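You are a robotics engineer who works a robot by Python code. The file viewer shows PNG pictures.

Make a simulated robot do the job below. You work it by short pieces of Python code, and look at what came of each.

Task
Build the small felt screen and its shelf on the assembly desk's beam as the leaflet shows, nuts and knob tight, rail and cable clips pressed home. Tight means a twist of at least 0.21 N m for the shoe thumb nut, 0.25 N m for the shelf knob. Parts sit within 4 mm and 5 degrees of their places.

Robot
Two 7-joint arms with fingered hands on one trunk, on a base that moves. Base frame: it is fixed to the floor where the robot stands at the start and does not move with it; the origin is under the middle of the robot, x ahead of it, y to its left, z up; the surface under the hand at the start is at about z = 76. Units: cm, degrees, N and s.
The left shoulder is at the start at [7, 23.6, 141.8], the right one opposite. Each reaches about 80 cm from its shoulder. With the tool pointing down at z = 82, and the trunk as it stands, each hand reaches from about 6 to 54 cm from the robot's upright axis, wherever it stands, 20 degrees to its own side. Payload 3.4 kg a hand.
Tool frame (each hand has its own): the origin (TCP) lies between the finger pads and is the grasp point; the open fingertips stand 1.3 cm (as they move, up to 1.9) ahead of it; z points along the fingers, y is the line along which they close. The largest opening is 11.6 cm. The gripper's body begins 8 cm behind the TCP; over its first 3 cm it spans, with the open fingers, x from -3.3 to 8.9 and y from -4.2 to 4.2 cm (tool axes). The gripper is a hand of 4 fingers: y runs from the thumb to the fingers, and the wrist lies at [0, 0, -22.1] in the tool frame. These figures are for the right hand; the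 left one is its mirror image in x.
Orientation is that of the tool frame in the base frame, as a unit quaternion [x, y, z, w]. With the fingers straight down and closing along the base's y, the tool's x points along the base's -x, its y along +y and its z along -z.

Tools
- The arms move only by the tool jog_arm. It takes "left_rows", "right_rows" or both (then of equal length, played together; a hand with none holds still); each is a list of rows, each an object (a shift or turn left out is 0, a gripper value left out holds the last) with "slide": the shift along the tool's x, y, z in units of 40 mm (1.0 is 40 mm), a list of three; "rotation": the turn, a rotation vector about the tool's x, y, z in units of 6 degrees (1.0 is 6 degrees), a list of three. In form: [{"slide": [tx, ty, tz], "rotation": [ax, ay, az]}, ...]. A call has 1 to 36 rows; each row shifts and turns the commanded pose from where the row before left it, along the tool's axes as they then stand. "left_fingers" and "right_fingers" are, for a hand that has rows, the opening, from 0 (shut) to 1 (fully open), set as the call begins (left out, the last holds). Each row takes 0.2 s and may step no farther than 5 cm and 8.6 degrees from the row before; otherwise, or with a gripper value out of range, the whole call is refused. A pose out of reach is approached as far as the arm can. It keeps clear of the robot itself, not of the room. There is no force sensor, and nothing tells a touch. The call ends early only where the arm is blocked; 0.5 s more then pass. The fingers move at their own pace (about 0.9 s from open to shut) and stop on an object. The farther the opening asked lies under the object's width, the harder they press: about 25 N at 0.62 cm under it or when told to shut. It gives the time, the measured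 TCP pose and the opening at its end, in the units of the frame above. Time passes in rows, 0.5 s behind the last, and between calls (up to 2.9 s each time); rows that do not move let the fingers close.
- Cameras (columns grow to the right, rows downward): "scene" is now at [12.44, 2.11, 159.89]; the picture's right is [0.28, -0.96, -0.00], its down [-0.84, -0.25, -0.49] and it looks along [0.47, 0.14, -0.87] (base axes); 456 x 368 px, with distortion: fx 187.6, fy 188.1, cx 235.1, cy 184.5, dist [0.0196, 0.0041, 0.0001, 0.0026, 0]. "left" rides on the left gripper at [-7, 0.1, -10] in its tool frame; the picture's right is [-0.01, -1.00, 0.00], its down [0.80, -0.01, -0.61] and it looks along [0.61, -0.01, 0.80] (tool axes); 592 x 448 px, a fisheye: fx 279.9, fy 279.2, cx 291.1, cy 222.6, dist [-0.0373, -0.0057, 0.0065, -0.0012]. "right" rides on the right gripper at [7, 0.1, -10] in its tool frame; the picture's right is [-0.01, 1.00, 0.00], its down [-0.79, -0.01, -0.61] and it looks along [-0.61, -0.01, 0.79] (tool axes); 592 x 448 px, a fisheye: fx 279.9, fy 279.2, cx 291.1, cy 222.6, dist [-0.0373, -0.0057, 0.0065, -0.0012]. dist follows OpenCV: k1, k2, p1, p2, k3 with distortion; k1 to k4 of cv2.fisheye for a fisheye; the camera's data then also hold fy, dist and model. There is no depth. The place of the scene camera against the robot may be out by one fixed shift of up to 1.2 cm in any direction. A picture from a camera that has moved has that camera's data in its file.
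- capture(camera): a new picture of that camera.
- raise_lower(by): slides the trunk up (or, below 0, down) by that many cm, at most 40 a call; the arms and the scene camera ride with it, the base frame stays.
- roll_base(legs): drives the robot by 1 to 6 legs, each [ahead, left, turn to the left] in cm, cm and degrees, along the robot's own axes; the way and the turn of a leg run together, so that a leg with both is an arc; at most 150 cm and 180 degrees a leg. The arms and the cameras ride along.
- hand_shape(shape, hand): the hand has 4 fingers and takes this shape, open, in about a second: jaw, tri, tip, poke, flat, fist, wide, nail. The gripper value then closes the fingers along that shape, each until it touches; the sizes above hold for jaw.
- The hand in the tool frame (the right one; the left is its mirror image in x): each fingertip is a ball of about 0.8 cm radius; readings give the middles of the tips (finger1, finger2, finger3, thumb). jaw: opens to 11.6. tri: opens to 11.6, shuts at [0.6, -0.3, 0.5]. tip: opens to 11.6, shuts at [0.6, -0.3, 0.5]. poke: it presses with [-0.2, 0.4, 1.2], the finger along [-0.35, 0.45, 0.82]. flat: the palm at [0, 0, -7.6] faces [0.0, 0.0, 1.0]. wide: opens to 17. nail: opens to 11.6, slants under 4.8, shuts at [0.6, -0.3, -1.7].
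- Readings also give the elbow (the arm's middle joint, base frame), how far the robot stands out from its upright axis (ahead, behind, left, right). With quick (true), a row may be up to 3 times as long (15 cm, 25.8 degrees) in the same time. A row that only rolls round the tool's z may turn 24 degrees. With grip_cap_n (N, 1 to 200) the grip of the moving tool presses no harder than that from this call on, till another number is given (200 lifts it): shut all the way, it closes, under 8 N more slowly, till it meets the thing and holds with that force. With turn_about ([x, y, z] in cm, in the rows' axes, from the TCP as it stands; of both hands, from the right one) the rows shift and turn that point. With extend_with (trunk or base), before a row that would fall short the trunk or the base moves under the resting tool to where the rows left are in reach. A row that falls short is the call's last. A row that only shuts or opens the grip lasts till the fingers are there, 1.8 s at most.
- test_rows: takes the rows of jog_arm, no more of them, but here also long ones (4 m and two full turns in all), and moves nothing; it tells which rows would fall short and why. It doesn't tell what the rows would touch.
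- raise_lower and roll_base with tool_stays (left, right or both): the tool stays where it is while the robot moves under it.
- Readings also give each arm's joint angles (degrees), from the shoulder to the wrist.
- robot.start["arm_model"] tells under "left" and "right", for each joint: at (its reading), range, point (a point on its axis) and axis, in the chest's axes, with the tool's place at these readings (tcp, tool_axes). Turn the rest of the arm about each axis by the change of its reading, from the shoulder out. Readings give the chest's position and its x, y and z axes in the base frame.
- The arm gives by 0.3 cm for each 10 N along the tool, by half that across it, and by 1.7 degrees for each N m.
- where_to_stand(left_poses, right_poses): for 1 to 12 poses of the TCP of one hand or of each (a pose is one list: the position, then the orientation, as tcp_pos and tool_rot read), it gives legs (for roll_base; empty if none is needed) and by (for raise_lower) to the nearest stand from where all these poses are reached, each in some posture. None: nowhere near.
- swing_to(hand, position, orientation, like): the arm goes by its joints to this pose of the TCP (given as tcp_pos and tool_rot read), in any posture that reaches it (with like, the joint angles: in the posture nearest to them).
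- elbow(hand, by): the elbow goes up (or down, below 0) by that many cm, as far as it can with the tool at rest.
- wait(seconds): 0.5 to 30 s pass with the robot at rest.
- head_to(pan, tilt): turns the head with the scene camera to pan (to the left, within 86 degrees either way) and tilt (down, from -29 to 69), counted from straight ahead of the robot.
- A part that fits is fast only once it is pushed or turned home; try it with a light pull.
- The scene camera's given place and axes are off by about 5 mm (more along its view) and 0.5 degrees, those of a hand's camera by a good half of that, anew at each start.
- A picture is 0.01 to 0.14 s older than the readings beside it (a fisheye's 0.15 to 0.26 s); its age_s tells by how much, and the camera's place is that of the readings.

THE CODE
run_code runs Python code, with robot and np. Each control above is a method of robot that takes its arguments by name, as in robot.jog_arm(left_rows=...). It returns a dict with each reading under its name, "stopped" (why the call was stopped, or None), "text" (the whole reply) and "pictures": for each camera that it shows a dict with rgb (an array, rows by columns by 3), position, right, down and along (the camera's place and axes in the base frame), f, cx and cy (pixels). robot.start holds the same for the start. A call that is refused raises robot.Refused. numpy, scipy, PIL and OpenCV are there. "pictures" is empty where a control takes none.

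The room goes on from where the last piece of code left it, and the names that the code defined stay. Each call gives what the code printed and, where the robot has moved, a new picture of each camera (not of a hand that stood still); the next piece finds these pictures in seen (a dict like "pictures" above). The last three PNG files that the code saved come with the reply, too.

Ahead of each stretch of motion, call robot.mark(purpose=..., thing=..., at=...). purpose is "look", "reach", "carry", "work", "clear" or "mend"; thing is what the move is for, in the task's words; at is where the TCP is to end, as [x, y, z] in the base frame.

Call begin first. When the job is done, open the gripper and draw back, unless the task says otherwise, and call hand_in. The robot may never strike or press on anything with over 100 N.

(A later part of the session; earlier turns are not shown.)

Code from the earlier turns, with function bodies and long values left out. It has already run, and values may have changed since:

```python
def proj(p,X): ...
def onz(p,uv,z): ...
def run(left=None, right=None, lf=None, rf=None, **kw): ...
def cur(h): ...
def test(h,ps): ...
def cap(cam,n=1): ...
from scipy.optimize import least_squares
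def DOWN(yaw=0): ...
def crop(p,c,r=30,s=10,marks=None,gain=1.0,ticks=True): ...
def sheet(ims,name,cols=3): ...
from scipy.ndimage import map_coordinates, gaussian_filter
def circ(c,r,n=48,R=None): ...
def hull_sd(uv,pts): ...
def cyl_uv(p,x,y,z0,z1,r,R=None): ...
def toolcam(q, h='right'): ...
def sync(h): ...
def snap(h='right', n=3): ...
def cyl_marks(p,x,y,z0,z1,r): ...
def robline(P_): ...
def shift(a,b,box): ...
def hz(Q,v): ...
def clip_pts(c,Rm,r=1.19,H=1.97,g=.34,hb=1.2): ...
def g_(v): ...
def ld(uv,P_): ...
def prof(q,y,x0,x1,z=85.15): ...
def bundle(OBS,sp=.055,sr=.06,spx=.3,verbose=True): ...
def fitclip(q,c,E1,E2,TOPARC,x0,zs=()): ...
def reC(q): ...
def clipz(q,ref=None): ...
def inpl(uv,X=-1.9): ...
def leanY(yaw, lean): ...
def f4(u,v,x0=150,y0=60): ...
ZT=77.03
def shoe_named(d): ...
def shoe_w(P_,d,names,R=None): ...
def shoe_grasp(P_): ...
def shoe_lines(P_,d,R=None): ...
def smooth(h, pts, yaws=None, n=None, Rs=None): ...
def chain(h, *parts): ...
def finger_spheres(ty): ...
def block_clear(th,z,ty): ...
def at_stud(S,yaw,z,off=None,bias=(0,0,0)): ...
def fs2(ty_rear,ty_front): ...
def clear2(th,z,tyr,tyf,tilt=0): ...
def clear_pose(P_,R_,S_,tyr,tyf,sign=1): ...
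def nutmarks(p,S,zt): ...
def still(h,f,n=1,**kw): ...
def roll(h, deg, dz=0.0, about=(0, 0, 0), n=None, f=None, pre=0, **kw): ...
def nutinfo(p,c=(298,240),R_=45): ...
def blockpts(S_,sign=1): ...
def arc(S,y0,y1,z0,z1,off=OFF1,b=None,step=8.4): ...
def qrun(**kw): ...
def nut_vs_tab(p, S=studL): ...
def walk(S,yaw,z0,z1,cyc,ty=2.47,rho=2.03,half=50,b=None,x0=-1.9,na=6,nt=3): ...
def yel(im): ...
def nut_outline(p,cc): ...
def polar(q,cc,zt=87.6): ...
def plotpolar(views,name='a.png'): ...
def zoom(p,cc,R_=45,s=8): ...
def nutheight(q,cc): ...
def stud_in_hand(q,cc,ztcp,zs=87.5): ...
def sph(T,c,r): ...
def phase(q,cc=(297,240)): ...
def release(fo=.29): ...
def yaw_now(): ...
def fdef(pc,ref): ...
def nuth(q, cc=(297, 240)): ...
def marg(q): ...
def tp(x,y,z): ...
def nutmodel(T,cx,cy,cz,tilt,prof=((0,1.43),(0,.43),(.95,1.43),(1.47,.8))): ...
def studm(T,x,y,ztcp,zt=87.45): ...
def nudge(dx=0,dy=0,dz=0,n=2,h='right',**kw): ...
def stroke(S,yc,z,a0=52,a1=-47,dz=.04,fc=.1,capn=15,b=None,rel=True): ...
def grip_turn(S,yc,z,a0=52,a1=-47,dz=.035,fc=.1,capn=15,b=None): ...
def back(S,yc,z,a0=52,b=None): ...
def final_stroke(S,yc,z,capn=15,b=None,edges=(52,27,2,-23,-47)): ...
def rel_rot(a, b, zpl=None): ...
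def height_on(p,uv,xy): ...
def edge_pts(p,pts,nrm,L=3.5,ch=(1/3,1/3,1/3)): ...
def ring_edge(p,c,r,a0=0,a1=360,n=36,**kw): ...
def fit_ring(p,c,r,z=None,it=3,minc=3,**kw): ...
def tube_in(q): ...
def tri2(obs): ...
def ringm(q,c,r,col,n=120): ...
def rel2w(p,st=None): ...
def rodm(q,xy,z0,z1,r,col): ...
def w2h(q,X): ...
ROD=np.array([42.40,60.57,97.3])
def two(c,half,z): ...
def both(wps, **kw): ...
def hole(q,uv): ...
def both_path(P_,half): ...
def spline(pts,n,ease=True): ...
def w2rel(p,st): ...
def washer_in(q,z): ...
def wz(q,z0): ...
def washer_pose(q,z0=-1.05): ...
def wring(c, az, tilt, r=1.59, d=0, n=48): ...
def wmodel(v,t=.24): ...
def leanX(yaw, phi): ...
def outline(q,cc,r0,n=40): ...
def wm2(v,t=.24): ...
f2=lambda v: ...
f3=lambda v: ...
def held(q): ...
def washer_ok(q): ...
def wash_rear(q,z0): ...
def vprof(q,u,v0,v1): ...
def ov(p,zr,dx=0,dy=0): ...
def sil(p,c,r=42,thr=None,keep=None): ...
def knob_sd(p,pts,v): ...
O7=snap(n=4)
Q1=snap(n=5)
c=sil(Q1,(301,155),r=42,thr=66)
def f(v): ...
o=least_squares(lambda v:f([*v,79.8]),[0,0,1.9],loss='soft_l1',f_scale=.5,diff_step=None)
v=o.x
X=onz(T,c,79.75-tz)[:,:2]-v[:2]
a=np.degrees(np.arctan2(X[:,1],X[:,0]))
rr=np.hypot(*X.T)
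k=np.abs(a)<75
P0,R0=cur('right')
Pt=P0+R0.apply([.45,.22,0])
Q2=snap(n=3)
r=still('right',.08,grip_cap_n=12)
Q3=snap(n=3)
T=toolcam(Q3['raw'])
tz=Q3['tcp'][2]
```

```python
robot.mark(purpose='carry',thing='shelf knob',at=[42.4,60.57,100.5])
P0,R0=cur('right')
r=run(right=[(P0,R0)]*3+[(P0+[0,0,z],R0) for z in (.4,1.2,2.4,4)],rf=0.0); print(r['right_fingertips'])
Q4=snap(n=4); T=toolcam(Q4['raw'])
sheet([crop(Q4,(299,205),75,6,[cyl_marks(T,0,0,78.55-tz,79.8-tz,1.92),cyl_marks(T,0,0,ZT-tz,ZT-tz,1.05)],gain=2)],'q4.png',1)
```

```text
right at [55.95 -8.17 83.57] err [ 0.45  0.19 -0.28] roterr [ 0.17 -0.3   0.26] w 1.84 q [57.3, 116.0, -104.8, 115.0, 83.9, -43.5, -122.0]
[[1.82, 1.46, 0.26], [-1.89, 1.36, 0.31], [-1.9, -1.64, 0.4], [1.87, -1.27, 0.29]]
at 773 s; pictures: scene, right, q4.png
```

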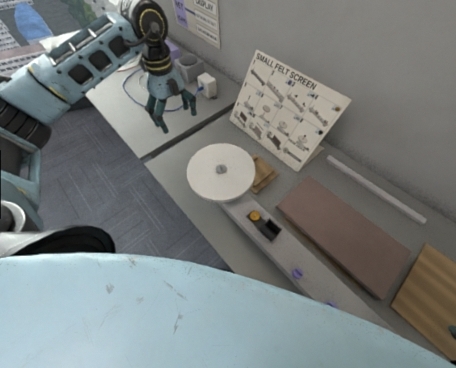

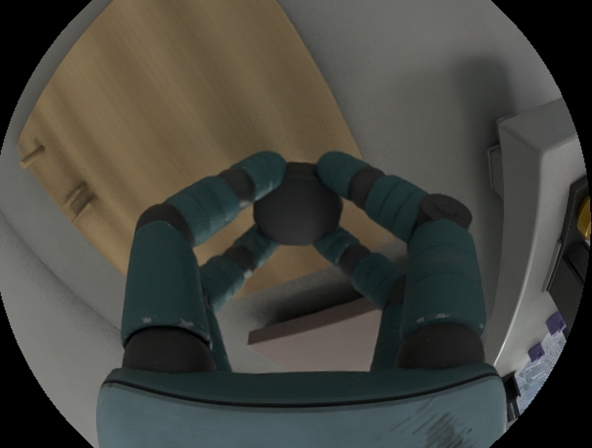

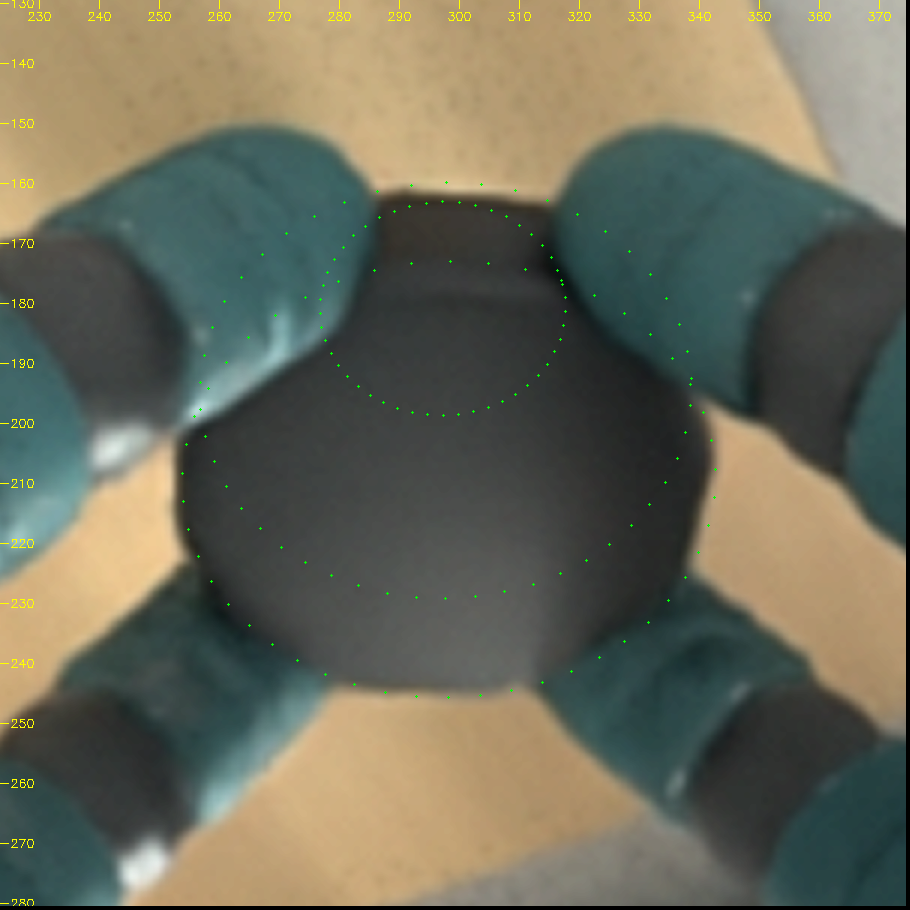

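```python
P0,R0=cur('right')
P_=spline([P0,[55,3,91],[52,24,98.5],[47,45,102.8],[42.2,60.65,102.3]],26)
print(np.linalg.norm(np.diff(P_,axis=0),axis=1).max())
ys=60+120*np.clip((P_[:,1]-P0[1])/(60.65-P0[1]),0,1)
print(np.diff(ys).max())
ps=[(p_,DOWN(y_)) for p_,y_ in zip(P_,ys)]
assert 'every row' in test('right',ps)
r=run(right=ps); print(r['right_fingertips'])
Q5=snap(n=5); Q5L=cap('left',5); T=toolcam(Q5['raw']); print(Q5['tcp'])
sheet([crop(Q5,(299,185),75,6,[cyl_marks(T,0,-.03,78.55-tz,79.8-tz,1.92),(proj(Q5,circ([*ROD[:2],97.3],.3,12)),(255,0,0)),(proj(Q5,circ([*ROD[:2],95.94],1.59,36)),(255,0,0))],gain=1.4),crop(Q5L,proj(Q5L,[42.4,60.57,99]),45,10,gain=1.4)],'q5.png',2)
```

```text
3.678321544366101
6.051430034340584
26 every row is in reach
right at [ 42.15  60.71 102.35] err [-0.05  0.06  0.05] roterr [ 0.23 -0.11  0.11] w 1.82 q [83.6, -12.5, -80.5, 70.3, 80.0, -97.7, -160.1]
[[1.9, 1.42, 0.32], [-1.89, 1.36, 0.31], [-1.97, -1.56, 0.35], [1.87, -1.27, 0.29]]
[ 42.14  60.71 102.32]
at 780 s; pictures: scene, right, q5.png
```

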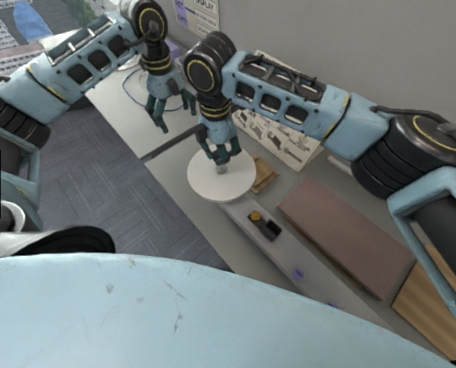

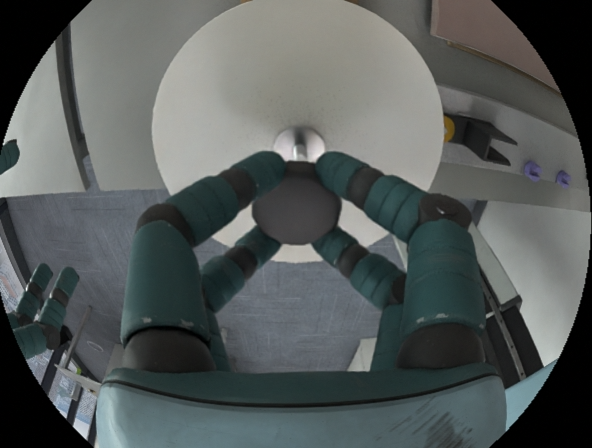

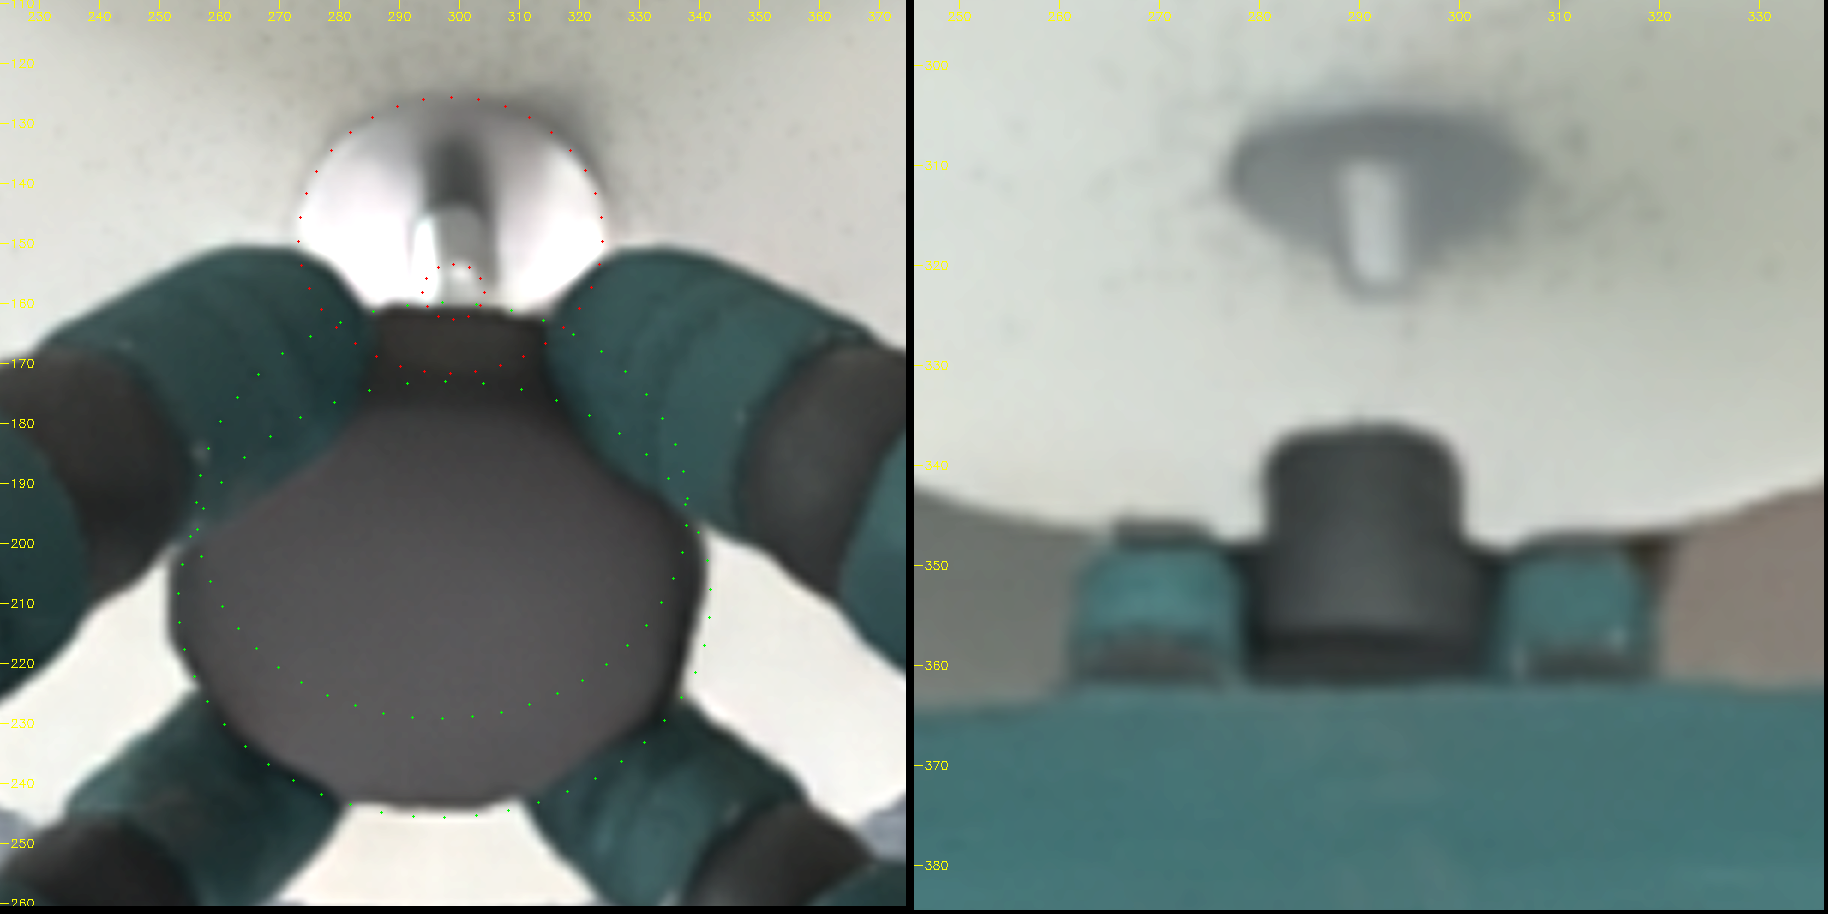

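```python
robot.mark(purpose='carry',thing='shelf knob',at=[42.38,60.5,99.3])
P0,R0=cur('right')
r=run(right=[(P0+R0.apply(d),R0) for d in ([.12,.15,.7],[.19,.24,1.5],[.19,.24,2.05])]); print(r['right_fingertips'])
Q6=snap(n=5); Q6L=cap('left',6); T=toolcam(Q6['raw']); print(Q6['tcp'])
sheet([crop(Q6,(299,185),75,6,[cyl_marks(T,0,-.08,78.55-tz,79.8-tz,1.92),(proj(T,circ([0,-.08,95.94-Q6['tcp'][2]],1.59,36)),(255,0,0))],gain=1.4),crop(Q6L,proj(Q6L,[42.4,60.57,97.5]),30,15,gain=1.4)],'q6.png',2)
for q in (O7,Q5,Q6):
    T=toolcam(q['raw']); z=95.68-q['tcp'][2]
    c0=np.array([1.9 if q is O7 else 0,0,z])
    E=np.r_[ring_edge(T,c0,10.07,100,260,n=60,L=6)]; E=E[E[:,2]>8]; X=onz(T,E[:,:2],z)[:,:2]
    o=least_squares(lambda v:np.hypot(*(X-v[:2]).T)-v[2],[*c0[:2],10],loss='cauchy',f_scale=.03); print('disc',o.x.round(2),len(E),np.median(np.abs(o.fun)).round(3))
    zz=95.94-q['tcp'][2]
    if q is not Q6: print('washer',fit_ring(T,[c0[0],0,zz],1.59,a0=(0 if q is O7 else 95),a1=(360 if q is O7 else 265),L=4))
```

```text
right at [ 42.27  60.55 100.22] err [-0.12  0.14 -0.03] roterr [ 0.23 -0.    0.34] w 1.84 q [82.1, -11.4, -83.2, 71.2, 79.7, -95.1, -160.0]
[[1.9, 1.42, 0.32], [-1.89, 1.36, 0.31], [-1.97, -1.56, 0.35], [1.87, -1.27, 0.29]]
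[ 42.33  60.52 100.25]
disc [ 1.99  0.07 10.14] 60 0.007
washer (array([ 1.99,  0.02, -5.07]), np.float64(1.6587888811330722), 36, np.float64(0.05056727187293797))
disc [-0.13  0.2  10.08] 60 0.01
washer (array([-0.33,  0.15, -6.38]), np.float64(1.5495850688449553), 36, np.float64(0.047040124375984683))
disc [ 0.02 -0.09 10.05] 51 0.006
at 781 s; pictures: scene, right, q6.png
```

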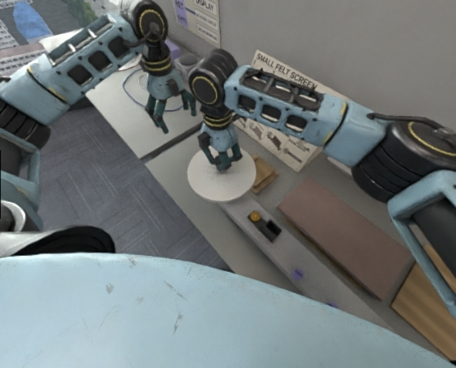

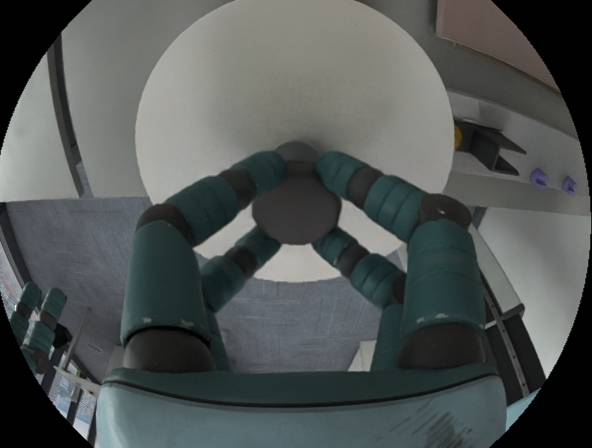

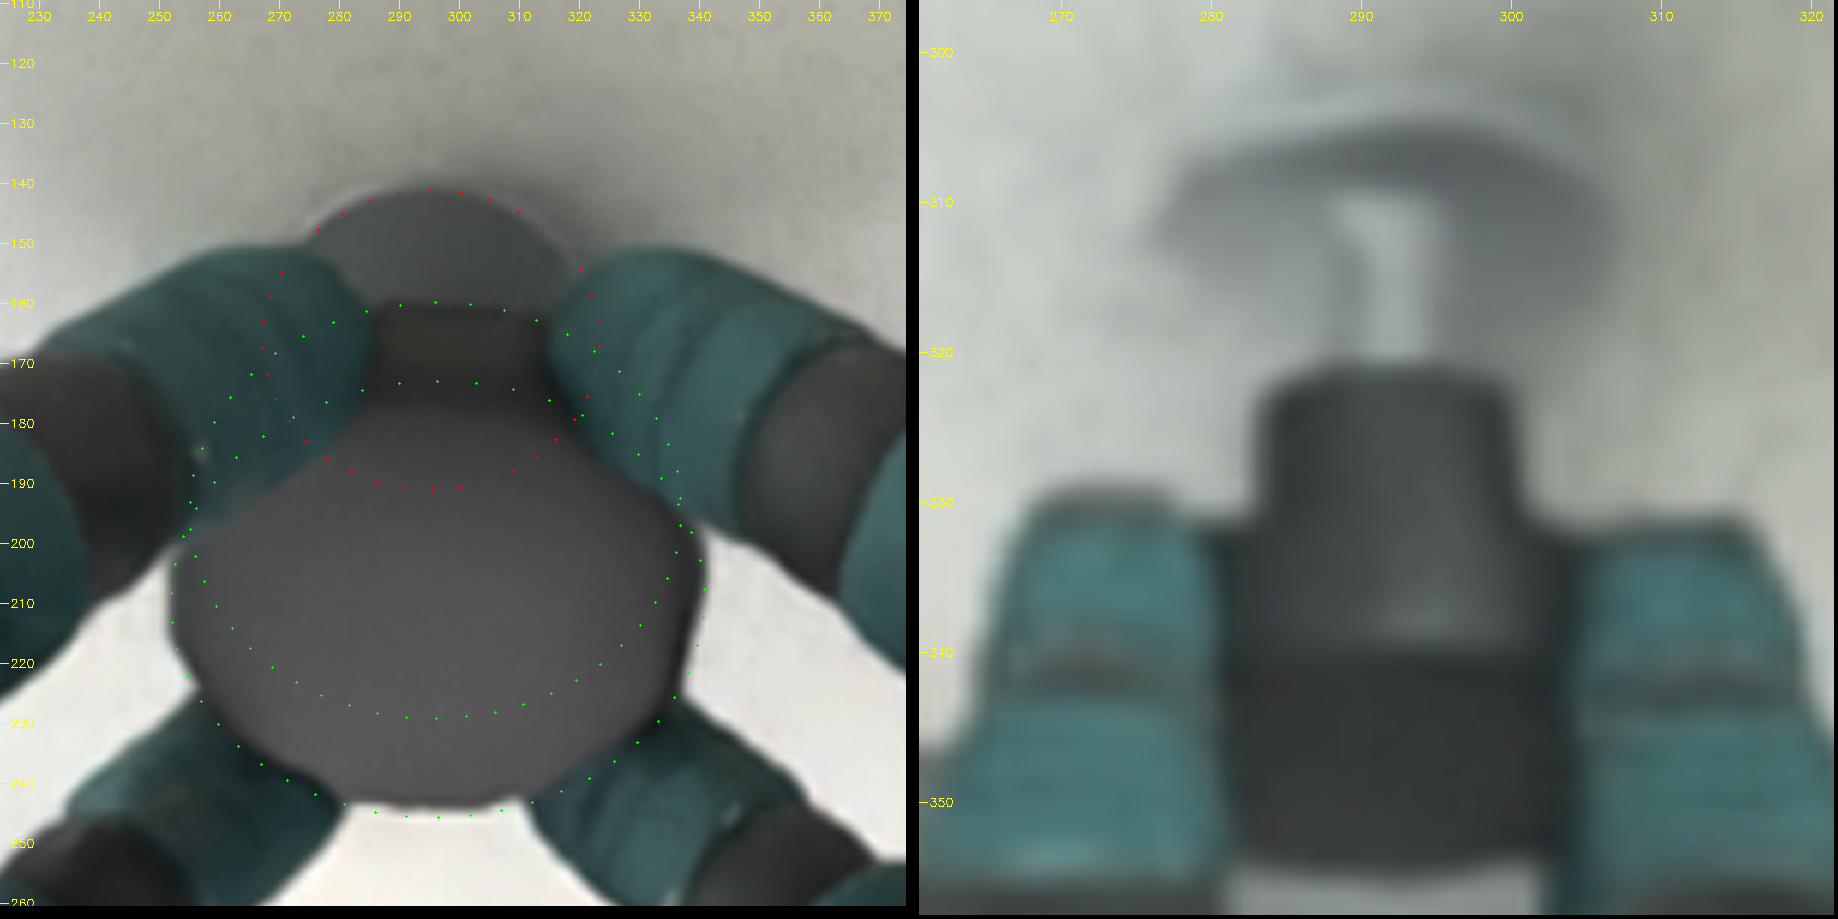

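```python
r=nudge(0,0,.85,n=3); print(r['right_fingertips'])
Q7=snap(n=5); Q7L=cap('left',6); T=toolcam(Q7['raw']); print(Q7['tcp'])
sheet([crop(Q7,(299,185),75,6,[cyl_marks(T,0,-.08,78.55-tz,79.8-tz,1.92),(proj(T,circ([0,-.08,95.94-Q7['tcp'][2]],1.59,36)),(255,0,0))],gain=1.4),crop(Q7L,proj(Q7L,[42.4,60.57,97.5]),30,15,gain=1.4)],'q7.png',2)
```

```text
right at [42.36 60.49 99.45] err [-0.03  0.08  0.05] roterr [ 0.11 -0.11  0.23] w 1.85 q [81.3, -11.2, -83.9, 71.3, 79.0, -94.3, -160.0]
[[1.9, 1.42, 0.32], [-1.89, 1.36, 0.31], [-1.97, -1.56, 0.35], [1.87, -1.27, 0.29]]
[42.38 60.45 99.43]
at 782 s; pictures: scene, right, q7.png
```

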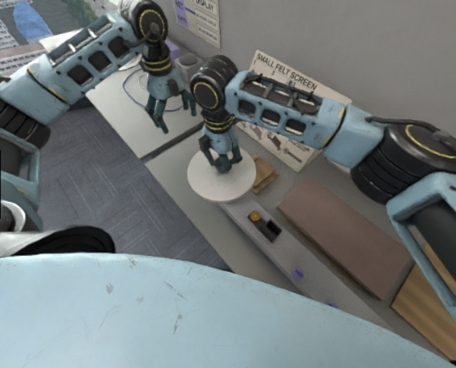

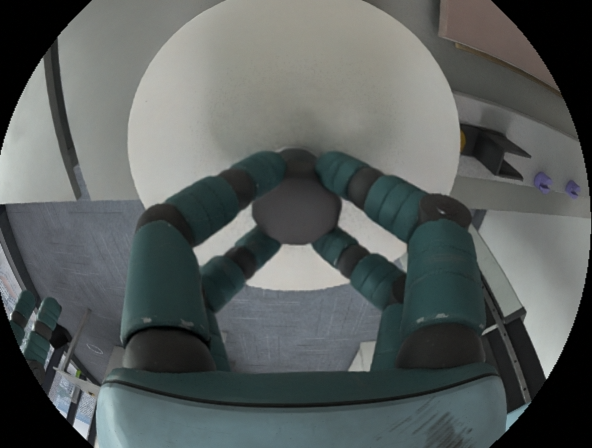

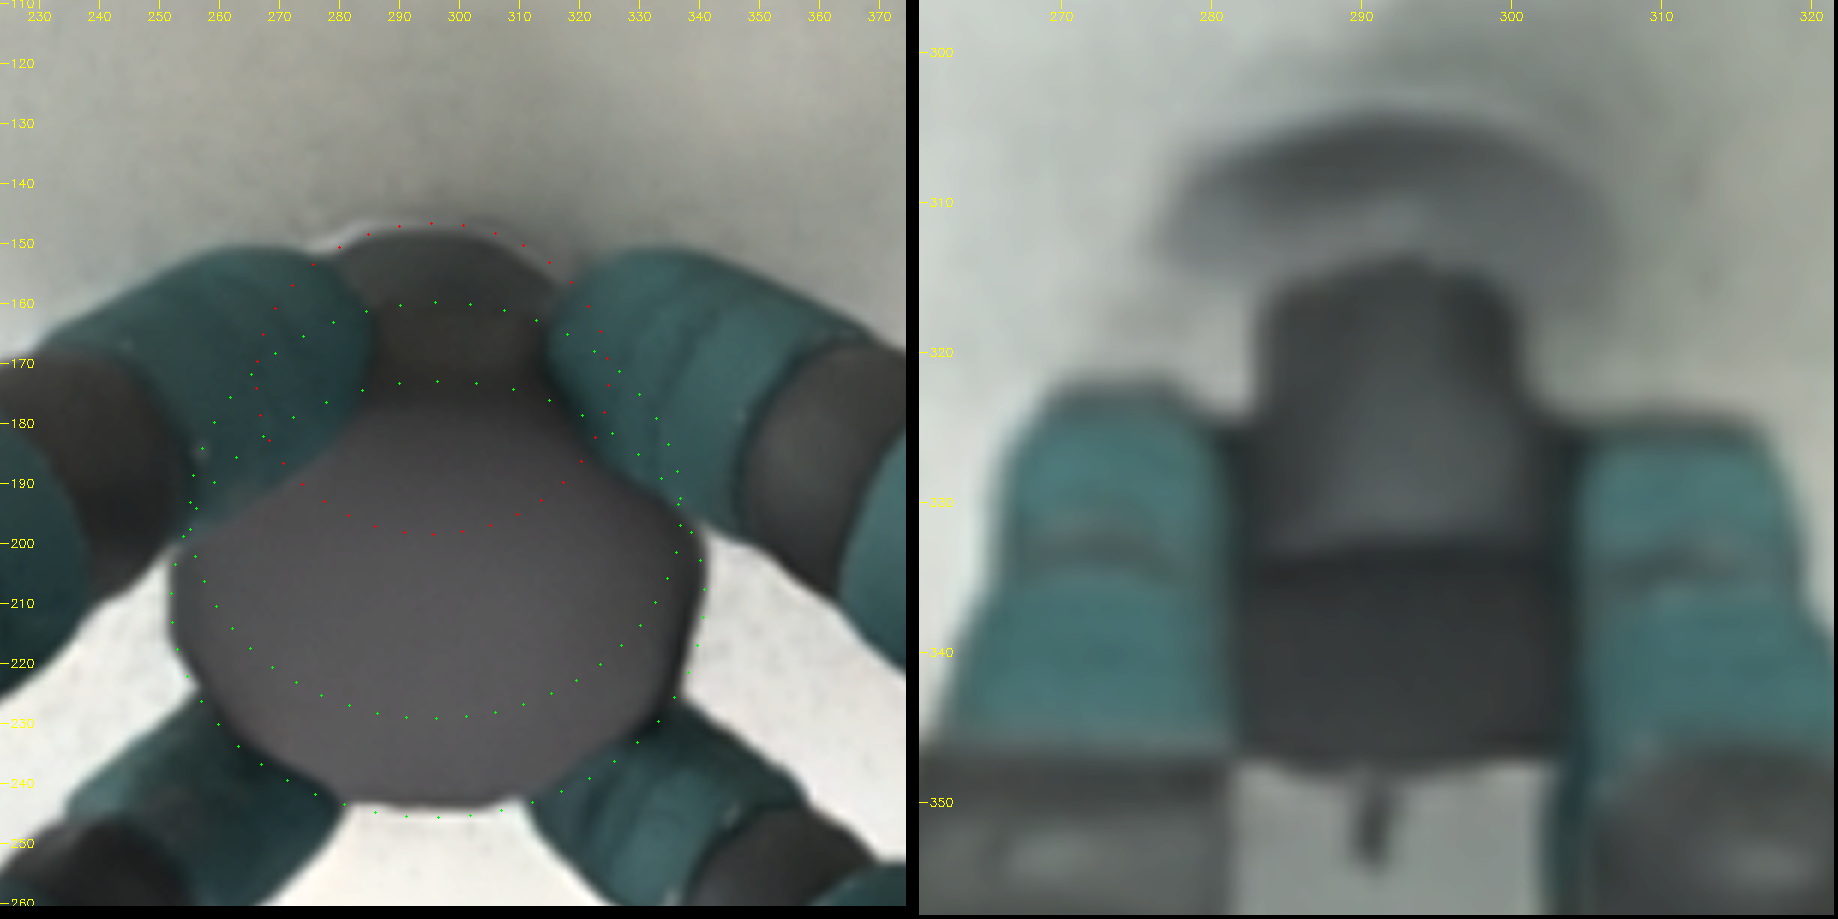

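```python
def stem_v(L):
    g=gaussian_filter(L['rgb'].astype(float).mean(2),.5); col=g[:,288:296].mean(1); return col
def knob_prof(L,a=300,b=356):
    g=L['rgb'].astype(float).mean(2); return g[a:b,287:297].mean(1).round().astype(int)
r=nudge(0,0,.35,n=1); print(r['right_fingertips'])
Q8=snap(n=5); Q8L=cap('left',6); print(Q8['tcp'])
print(shift(Q7L,Q8L,(280,312,304,352)), shift(Q7,Q8,(255,200,340,250)))
sheet([crop(Q7L,(292,325),30,13,gain=1.4),crop(Q8L,(292,325),30,13,gain=1.4)],'q8.png',2)
```

```text
right at [42.41 60.52 99.11] err [0.02 0.11 0.06] roterr [ 0.11 -0.11  0.23] w 1.85 q [81.0, -11.3, -84.1, 71.2, 78.8, -94.0, -160.1]
[[1.9, 1.42, 0.32], [-1.83, 1.26, 0.33], [-1.97, -1.56, 0.35], [1.87, -1.27, 0.29]]
[42.4  60.46 99.12]
(array([-0.2 , -2.62]), np.float32(0.85)) (array([0. , 0.1]), np.float32(1.0))
at 783 s; pictures: scene, right, q8.png
```

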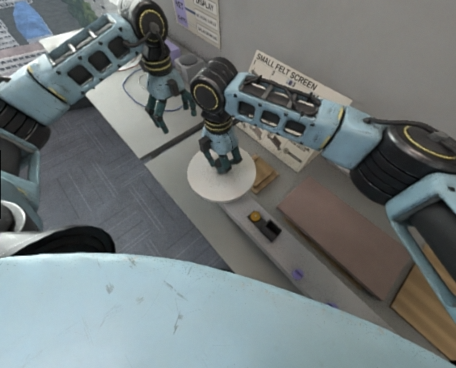

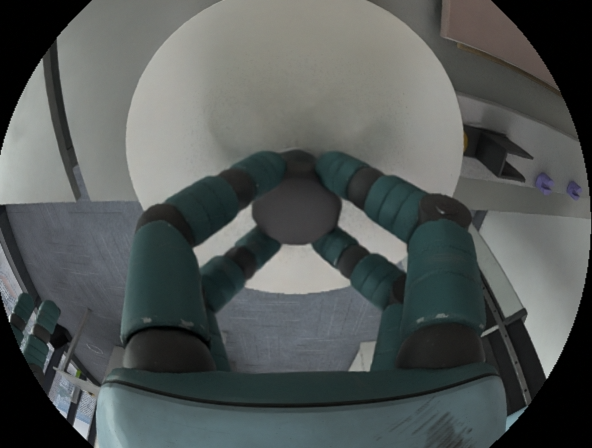

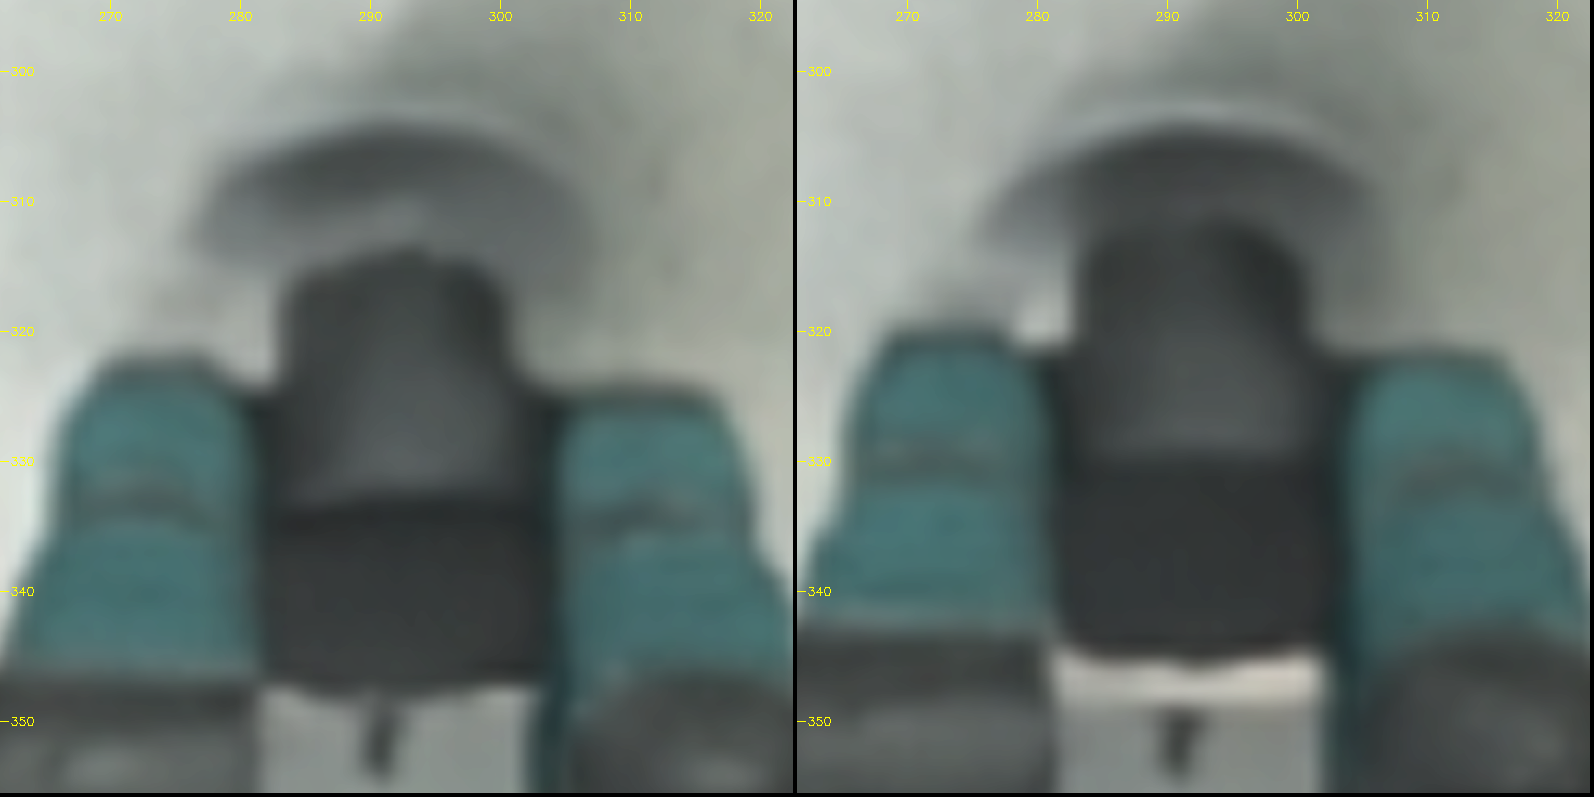

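```python
r=nudge(0,0,.2,n=1); print(r['right_fingertips'])
Q9_=snap(n=5); Q9L=cap('left',6); print(Q9_['tcp'])
print(shift(Q8L,Q9L,(280,322,304,336)),shift(Q8L,Q9L,(262,316,280,340)), shift(Q8,Q9_,(255,200,340,250)))
sheet([crop(Q8L,(292,325),30,13,gain=1.4),crop(Q9L,(292,325),30,13,gain=1.4)],'q9.png',2)
```

```text
right at [42.41 60.51 99.09] err [0.02 0.1  0.24] roterr [ 0.23 -0.11  0.23] w 1.86 q [80.9, -11.2, -84.1, 71.2, 78.7, -93.9, -160.1]
[[1.9, 1.42, 0.32], [-1.83, 1.26, 0.33], [-1.97, -1.56, 0.35], [1.87, -1.27, 0.29]]
[42.41 60.5  99.16]
(array([0.34, 0.12]), np.float32(0.99)) (array([ 0.3 , -0.05]), np.float32(1.0)) (array([-0.21,  0.34]), np.float32(0.99))
at 784 s; pictures: scene, q9.png
```

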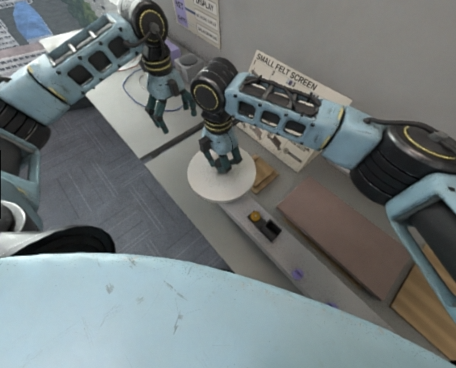

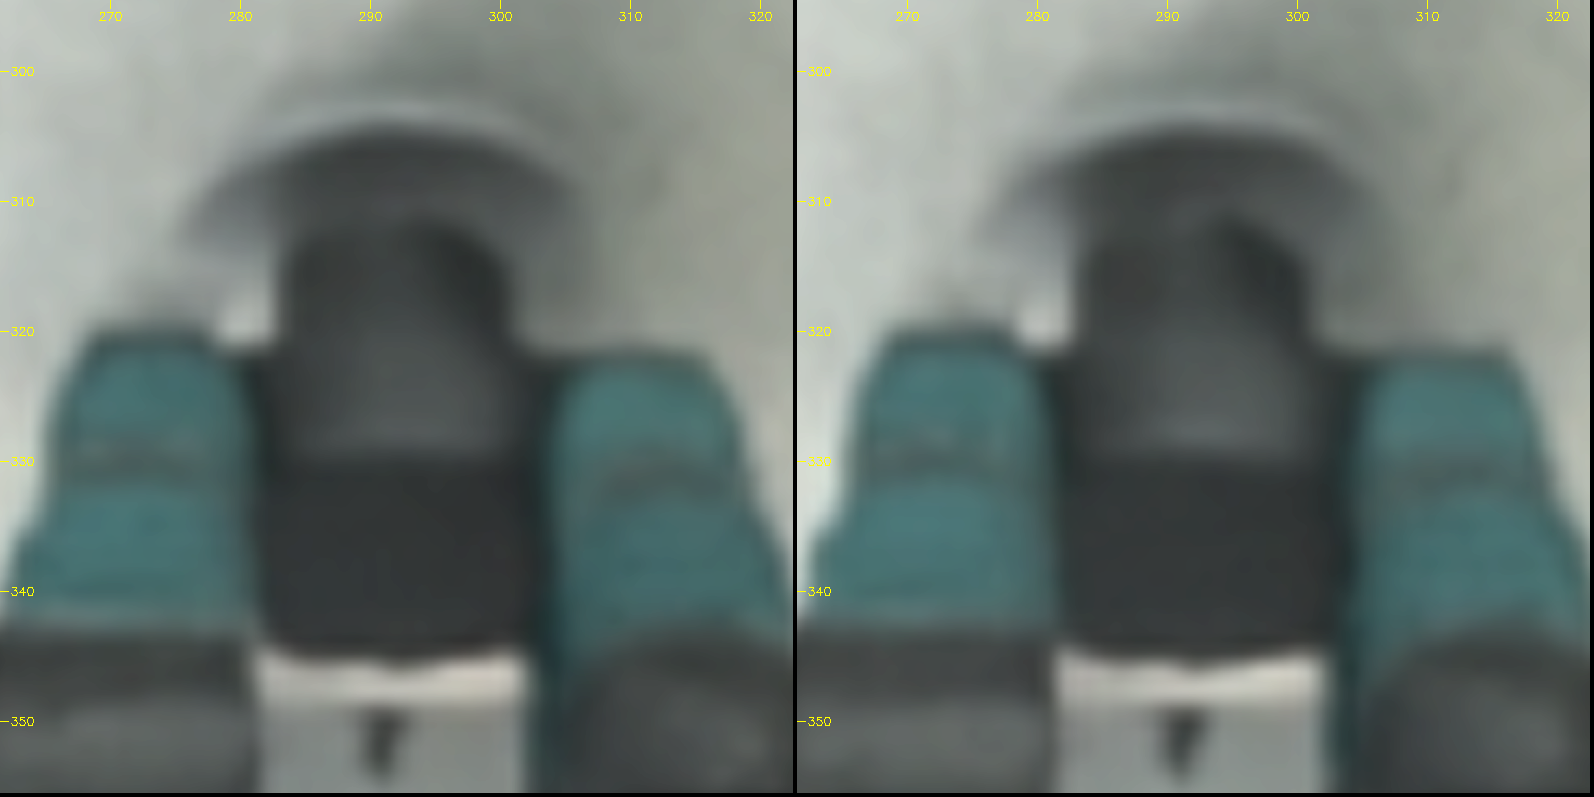

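```python
robot.mark(purpose='work',thing='shelf knob',at=[42.35,60.55,98.7])
def disc_c(q):
    T=toolcam(q['raw']); z=95.68-q['tcp'][2]; c0=np.array([0,0,z])
    E=np.r_[ring_edge(T,c0,10.07,100,260,n=60,L=6),ring_edge(T,c0,10.07,-12,12,n=8,L=5)]; E=E[E[:,2]>8]; X=onz(T,E[:,:2],z)[:,:2]
    o=least_squares(lambda v:np.hypot(*(X-v[:2]).T)-v[2],[*c0[:2],10],loss='cauchy',f_scale=.03); return np.array([-o.x[0],o.x[1],o.x[2]]).round(2),len(E)
print(disc_c(Q9_))
r=roll('right',322,n=14); print(r['e'].round(2),r['er'].round(2),r['right_joint angles'],r['right_fingertips'])
U1=snap(n=4); U1L=cap('left',6); print(U1['tcp'],disc_c(U1))
sheet([crop(U1,(299,195),65,6,gain=1.4),crop(U1L,(292,325),30,13,gain=1.4)],'u1.png',2)
```

```text
(array([-0.12, -0.1 , 10.16]), 57)
[-0.06  0.16  0.07] [0.   0.   0.64] [73.0, -12.8, -75.1, 71.0, 67.6, -101.3, 159.3] [[1.89, 1.53, 0.35], [-1.95, 1.32, 0.29], [-1.85, -1.48, 0.3], [1.87, -1.27, 0.29]]
[42.35 60.5  98.92] (array([ 0.04, -0.1 , 10.03]), 56)
at 787 s; pictures: scene, right, u1.png
```

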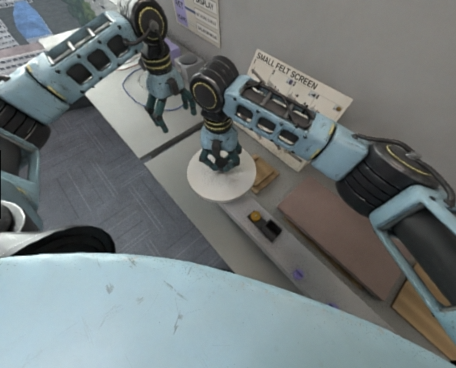

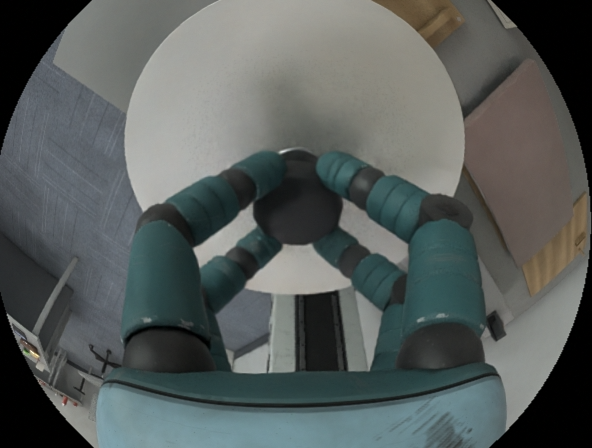

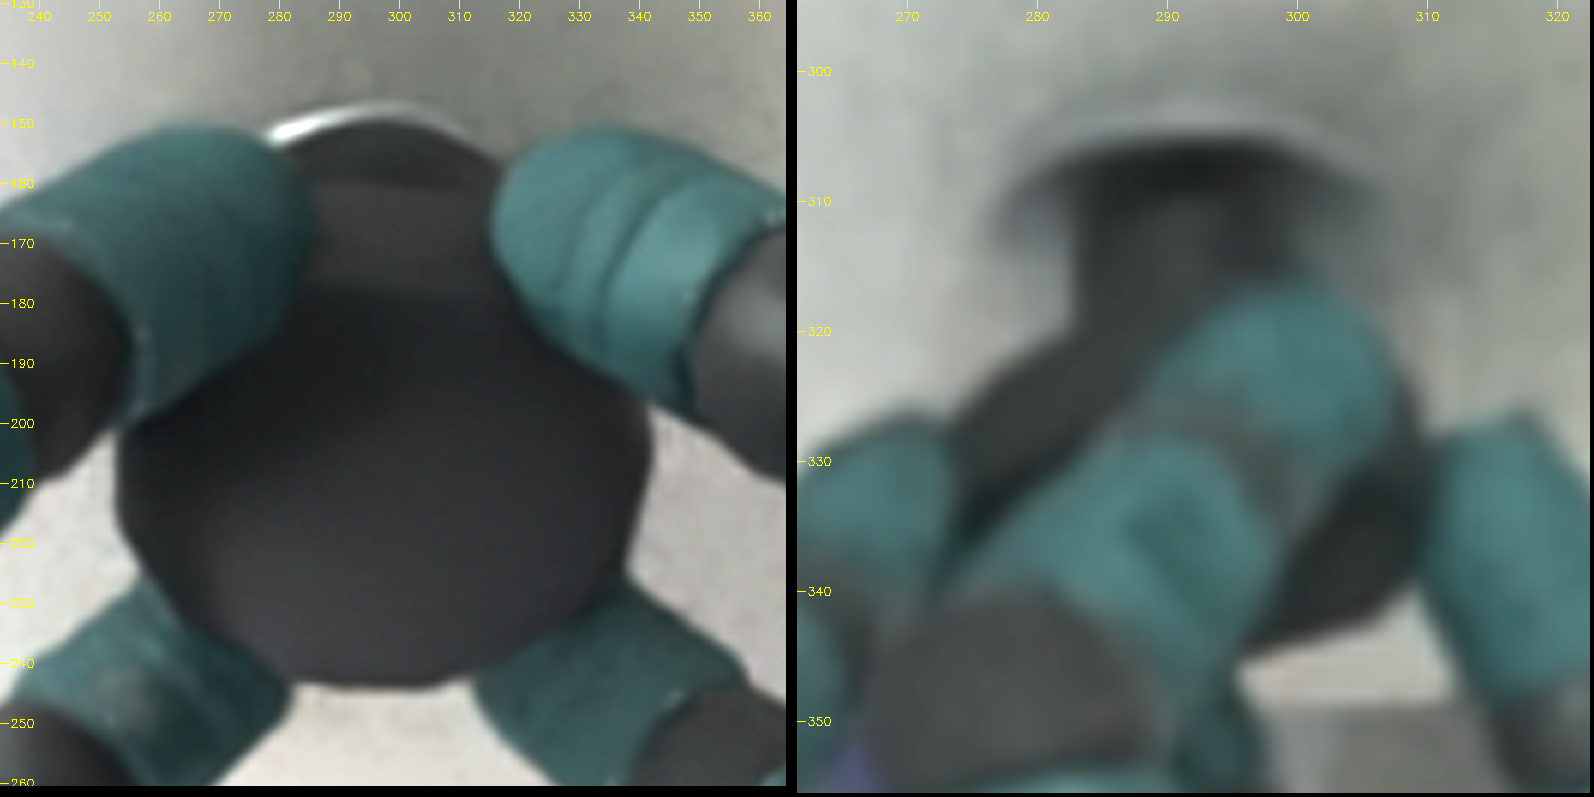

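```python
def k_open(fo=.34):
    r=still('right',fo); f=np.array(r['right_fingertips'])
    if np.abs(f[:,1]).min()<2.4: r=still('right',fo,3); print('late',f.tolist(),r['right_fingertips'])
    return r
k_open()
r=roll('right',-322,n=14); print(r['e'].round(2),r['er'].round(2),r['right_joint angles'],r['right_fingertips'])
U2=snap(n=4); U2L=cap('left',6); T=toolcam(U2['raw']); print(U2['tcp'],disc_c(U2))
z=U2['tcp'][2]
sheet([crop(U2,(299,195),65,6,[cyl_marks(T,0,0,-1.13,.12,1.92)],gain=1.4),crop(U2L,(292,325),30,13,gain=1.4)],'u2.png',2)
```

```text
[ 0.02 -0.11 -0.08] [0.   0.11 0.57] [83.5, -11.0, -88.0, 70.9, 82.8, -90.7, -160.1] [[1.95, 2.72, 0.5], [-1.85, 2.76, 0.46], [-1.86, -2.78, 0.44], [1.83, -2.77, 0.37]]
[42.38 60.41 98.85] (array([-0.03, -0.17, 10.07]), 55)
at 792 s; pictures: scene, right, u2.png
```

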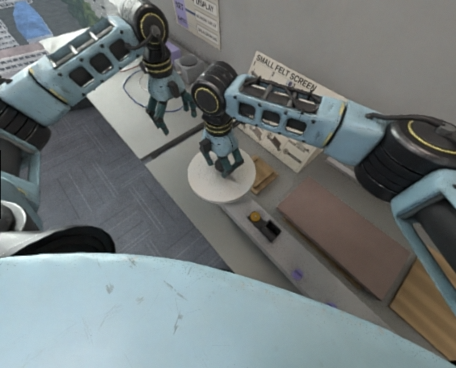

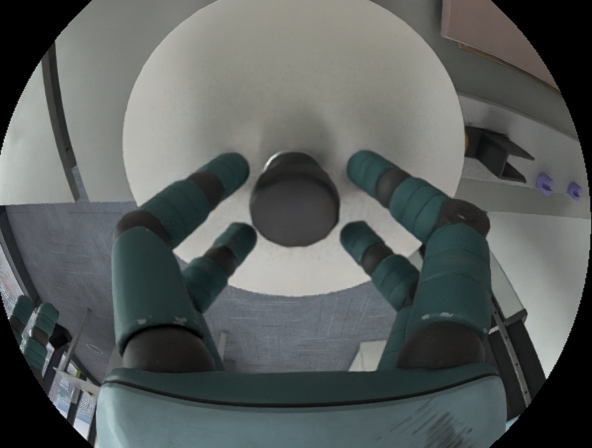

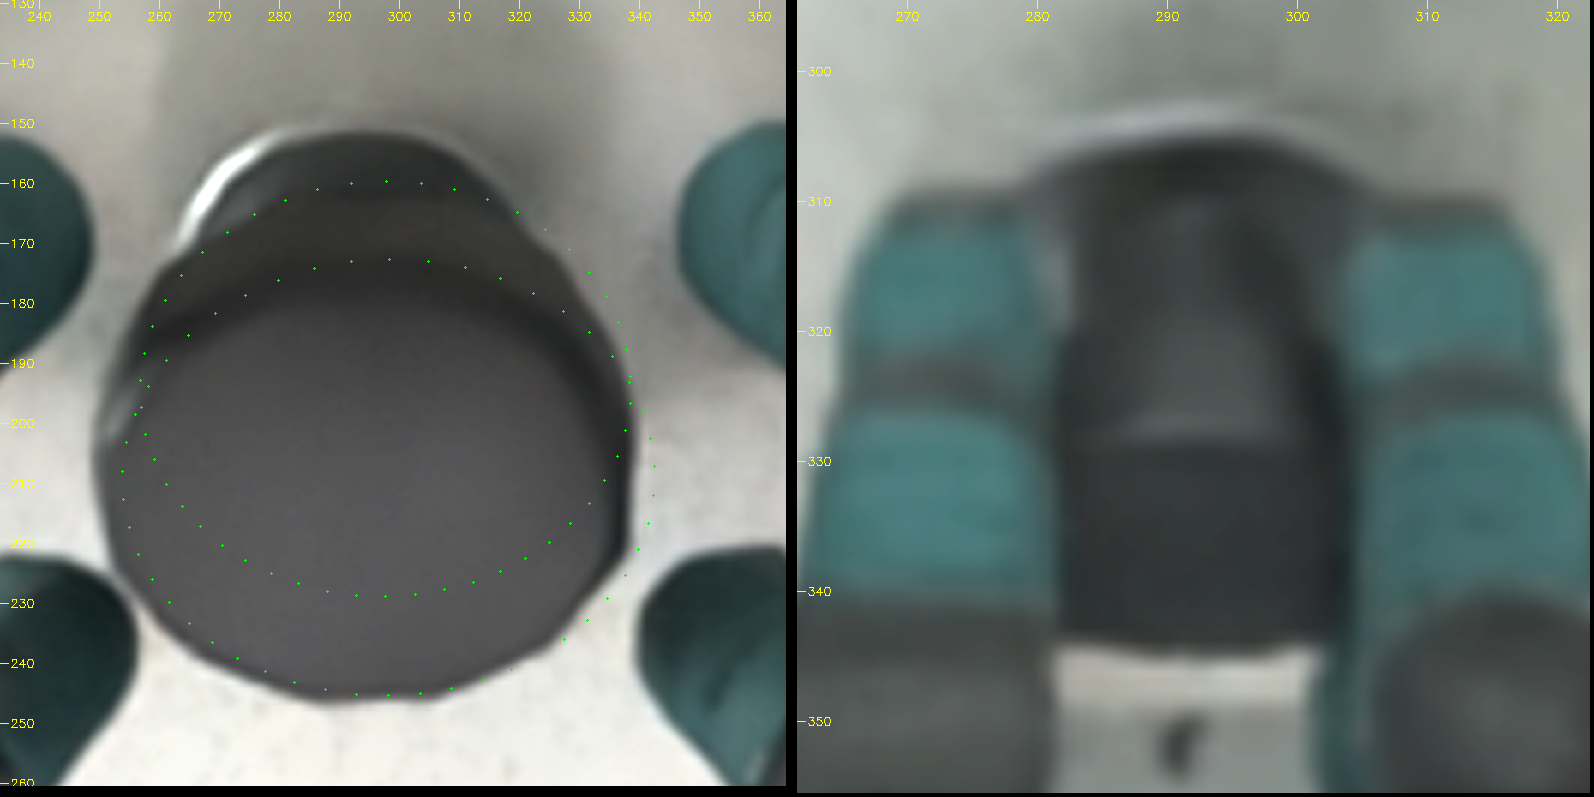

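```python
def knob_rows(L):
    g=gaussian_filter(L['rgb'].astype(float).mean(2),.5)[:,288:296].mean(1); t=np.arange(0,448,.05); v=map_coordinates(g,[t],order=3); d=np.gradient(v)
    k=(t>338)&(t<347.5); return t[k][np.argmax(d[k])].round(2)
print([knob_rows(L) for L in (Q7L,Q8L,Q9L,U2L)])
nudge(0,-.15,0,n=1)
for s in range(2):
    r=still('right',0.0,grip_cap_n=9); print('shut',r['right_fingertips'])
    r=roll('right',322,n=14); print(r['e'].round(2),r['er'].round(2),r['right_joint angles'][6],r['right_fingertips'])
    a=snap(n=2)
    k_open()
    r=roll('right',-322,n=14,dz=.1); print(r['e'].round(2),r['er'].round(2),r['right_joint angles'][6])
    U3=snap(n=4); U3L=cap('left',6); print(U3['tcp'],disc_c(U3),'far edge',knob_rows(U3L))
T=toolcam(U3['raw'])
sheet([crop(U3,(299,195),65,6,[cyl_marks(T,0,0,-1.13,.12,1.92)],gain=1.4),crop(U3L,(292,325),30,13,gain=1.4)],'u3.png',2)
```

```text
[np.float64(347.45), np.float64(345.6), np.float64(345.6), np.float64(345.3)]
right at [42.26 60.5  98.8 ] err [-0.13 -0.06 -0.05] roterr [0.   0.11 0.46] w 3.99 q [83.5, -11.4, -88.0, 70.3, 82.8, -90.7, -160.2]
shut [[1.93, 1.8, 0.34], [-1.87, 1.7, 0.43], [-1.94, -1.67, 0.43], [1.86, -1.78, 0.44]]
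[-0.14 -0.01 -0.21] [ 0.25 -0.03  0.17] 159.3 [[1.92, 1.69, 0.38], [-1.91, 1.57, 0.39], [-1.88, -1.59, 0.42], [1.92, -1.66, 0.42]]
[ 0.   -0.07 -0.13] [-0.   -0.    0.46] -160.3
[42.37 60.58 98.7 ] (array([-0.01, -0.05, 10.03]), 55) far edge 344.35
shut [[1.92, 1.73, 0.42], [-1.91, 1.61, 0.4], [-1.83, -1.68, 0.46], [1.84, -1.68, 0.23]]
[-0.03 -0.02 -0.04] [-0.11 -0.04  0.43] 157.7 [[1.92, 1.64, 0.36], [-1.91, 1.61, 0.4], [-1.91, -1.61, 0.45], [1.84, -1.68, 0.23]]
[-0.1   0.02 -0.03] [-0.   -0.11  0.46] -160.2
[42.34 60.61 98.64] (array([-0.08,  0.02, 10.08]), 55) far edge 343.3
at 812 s; pictures: scene, u3.png
```

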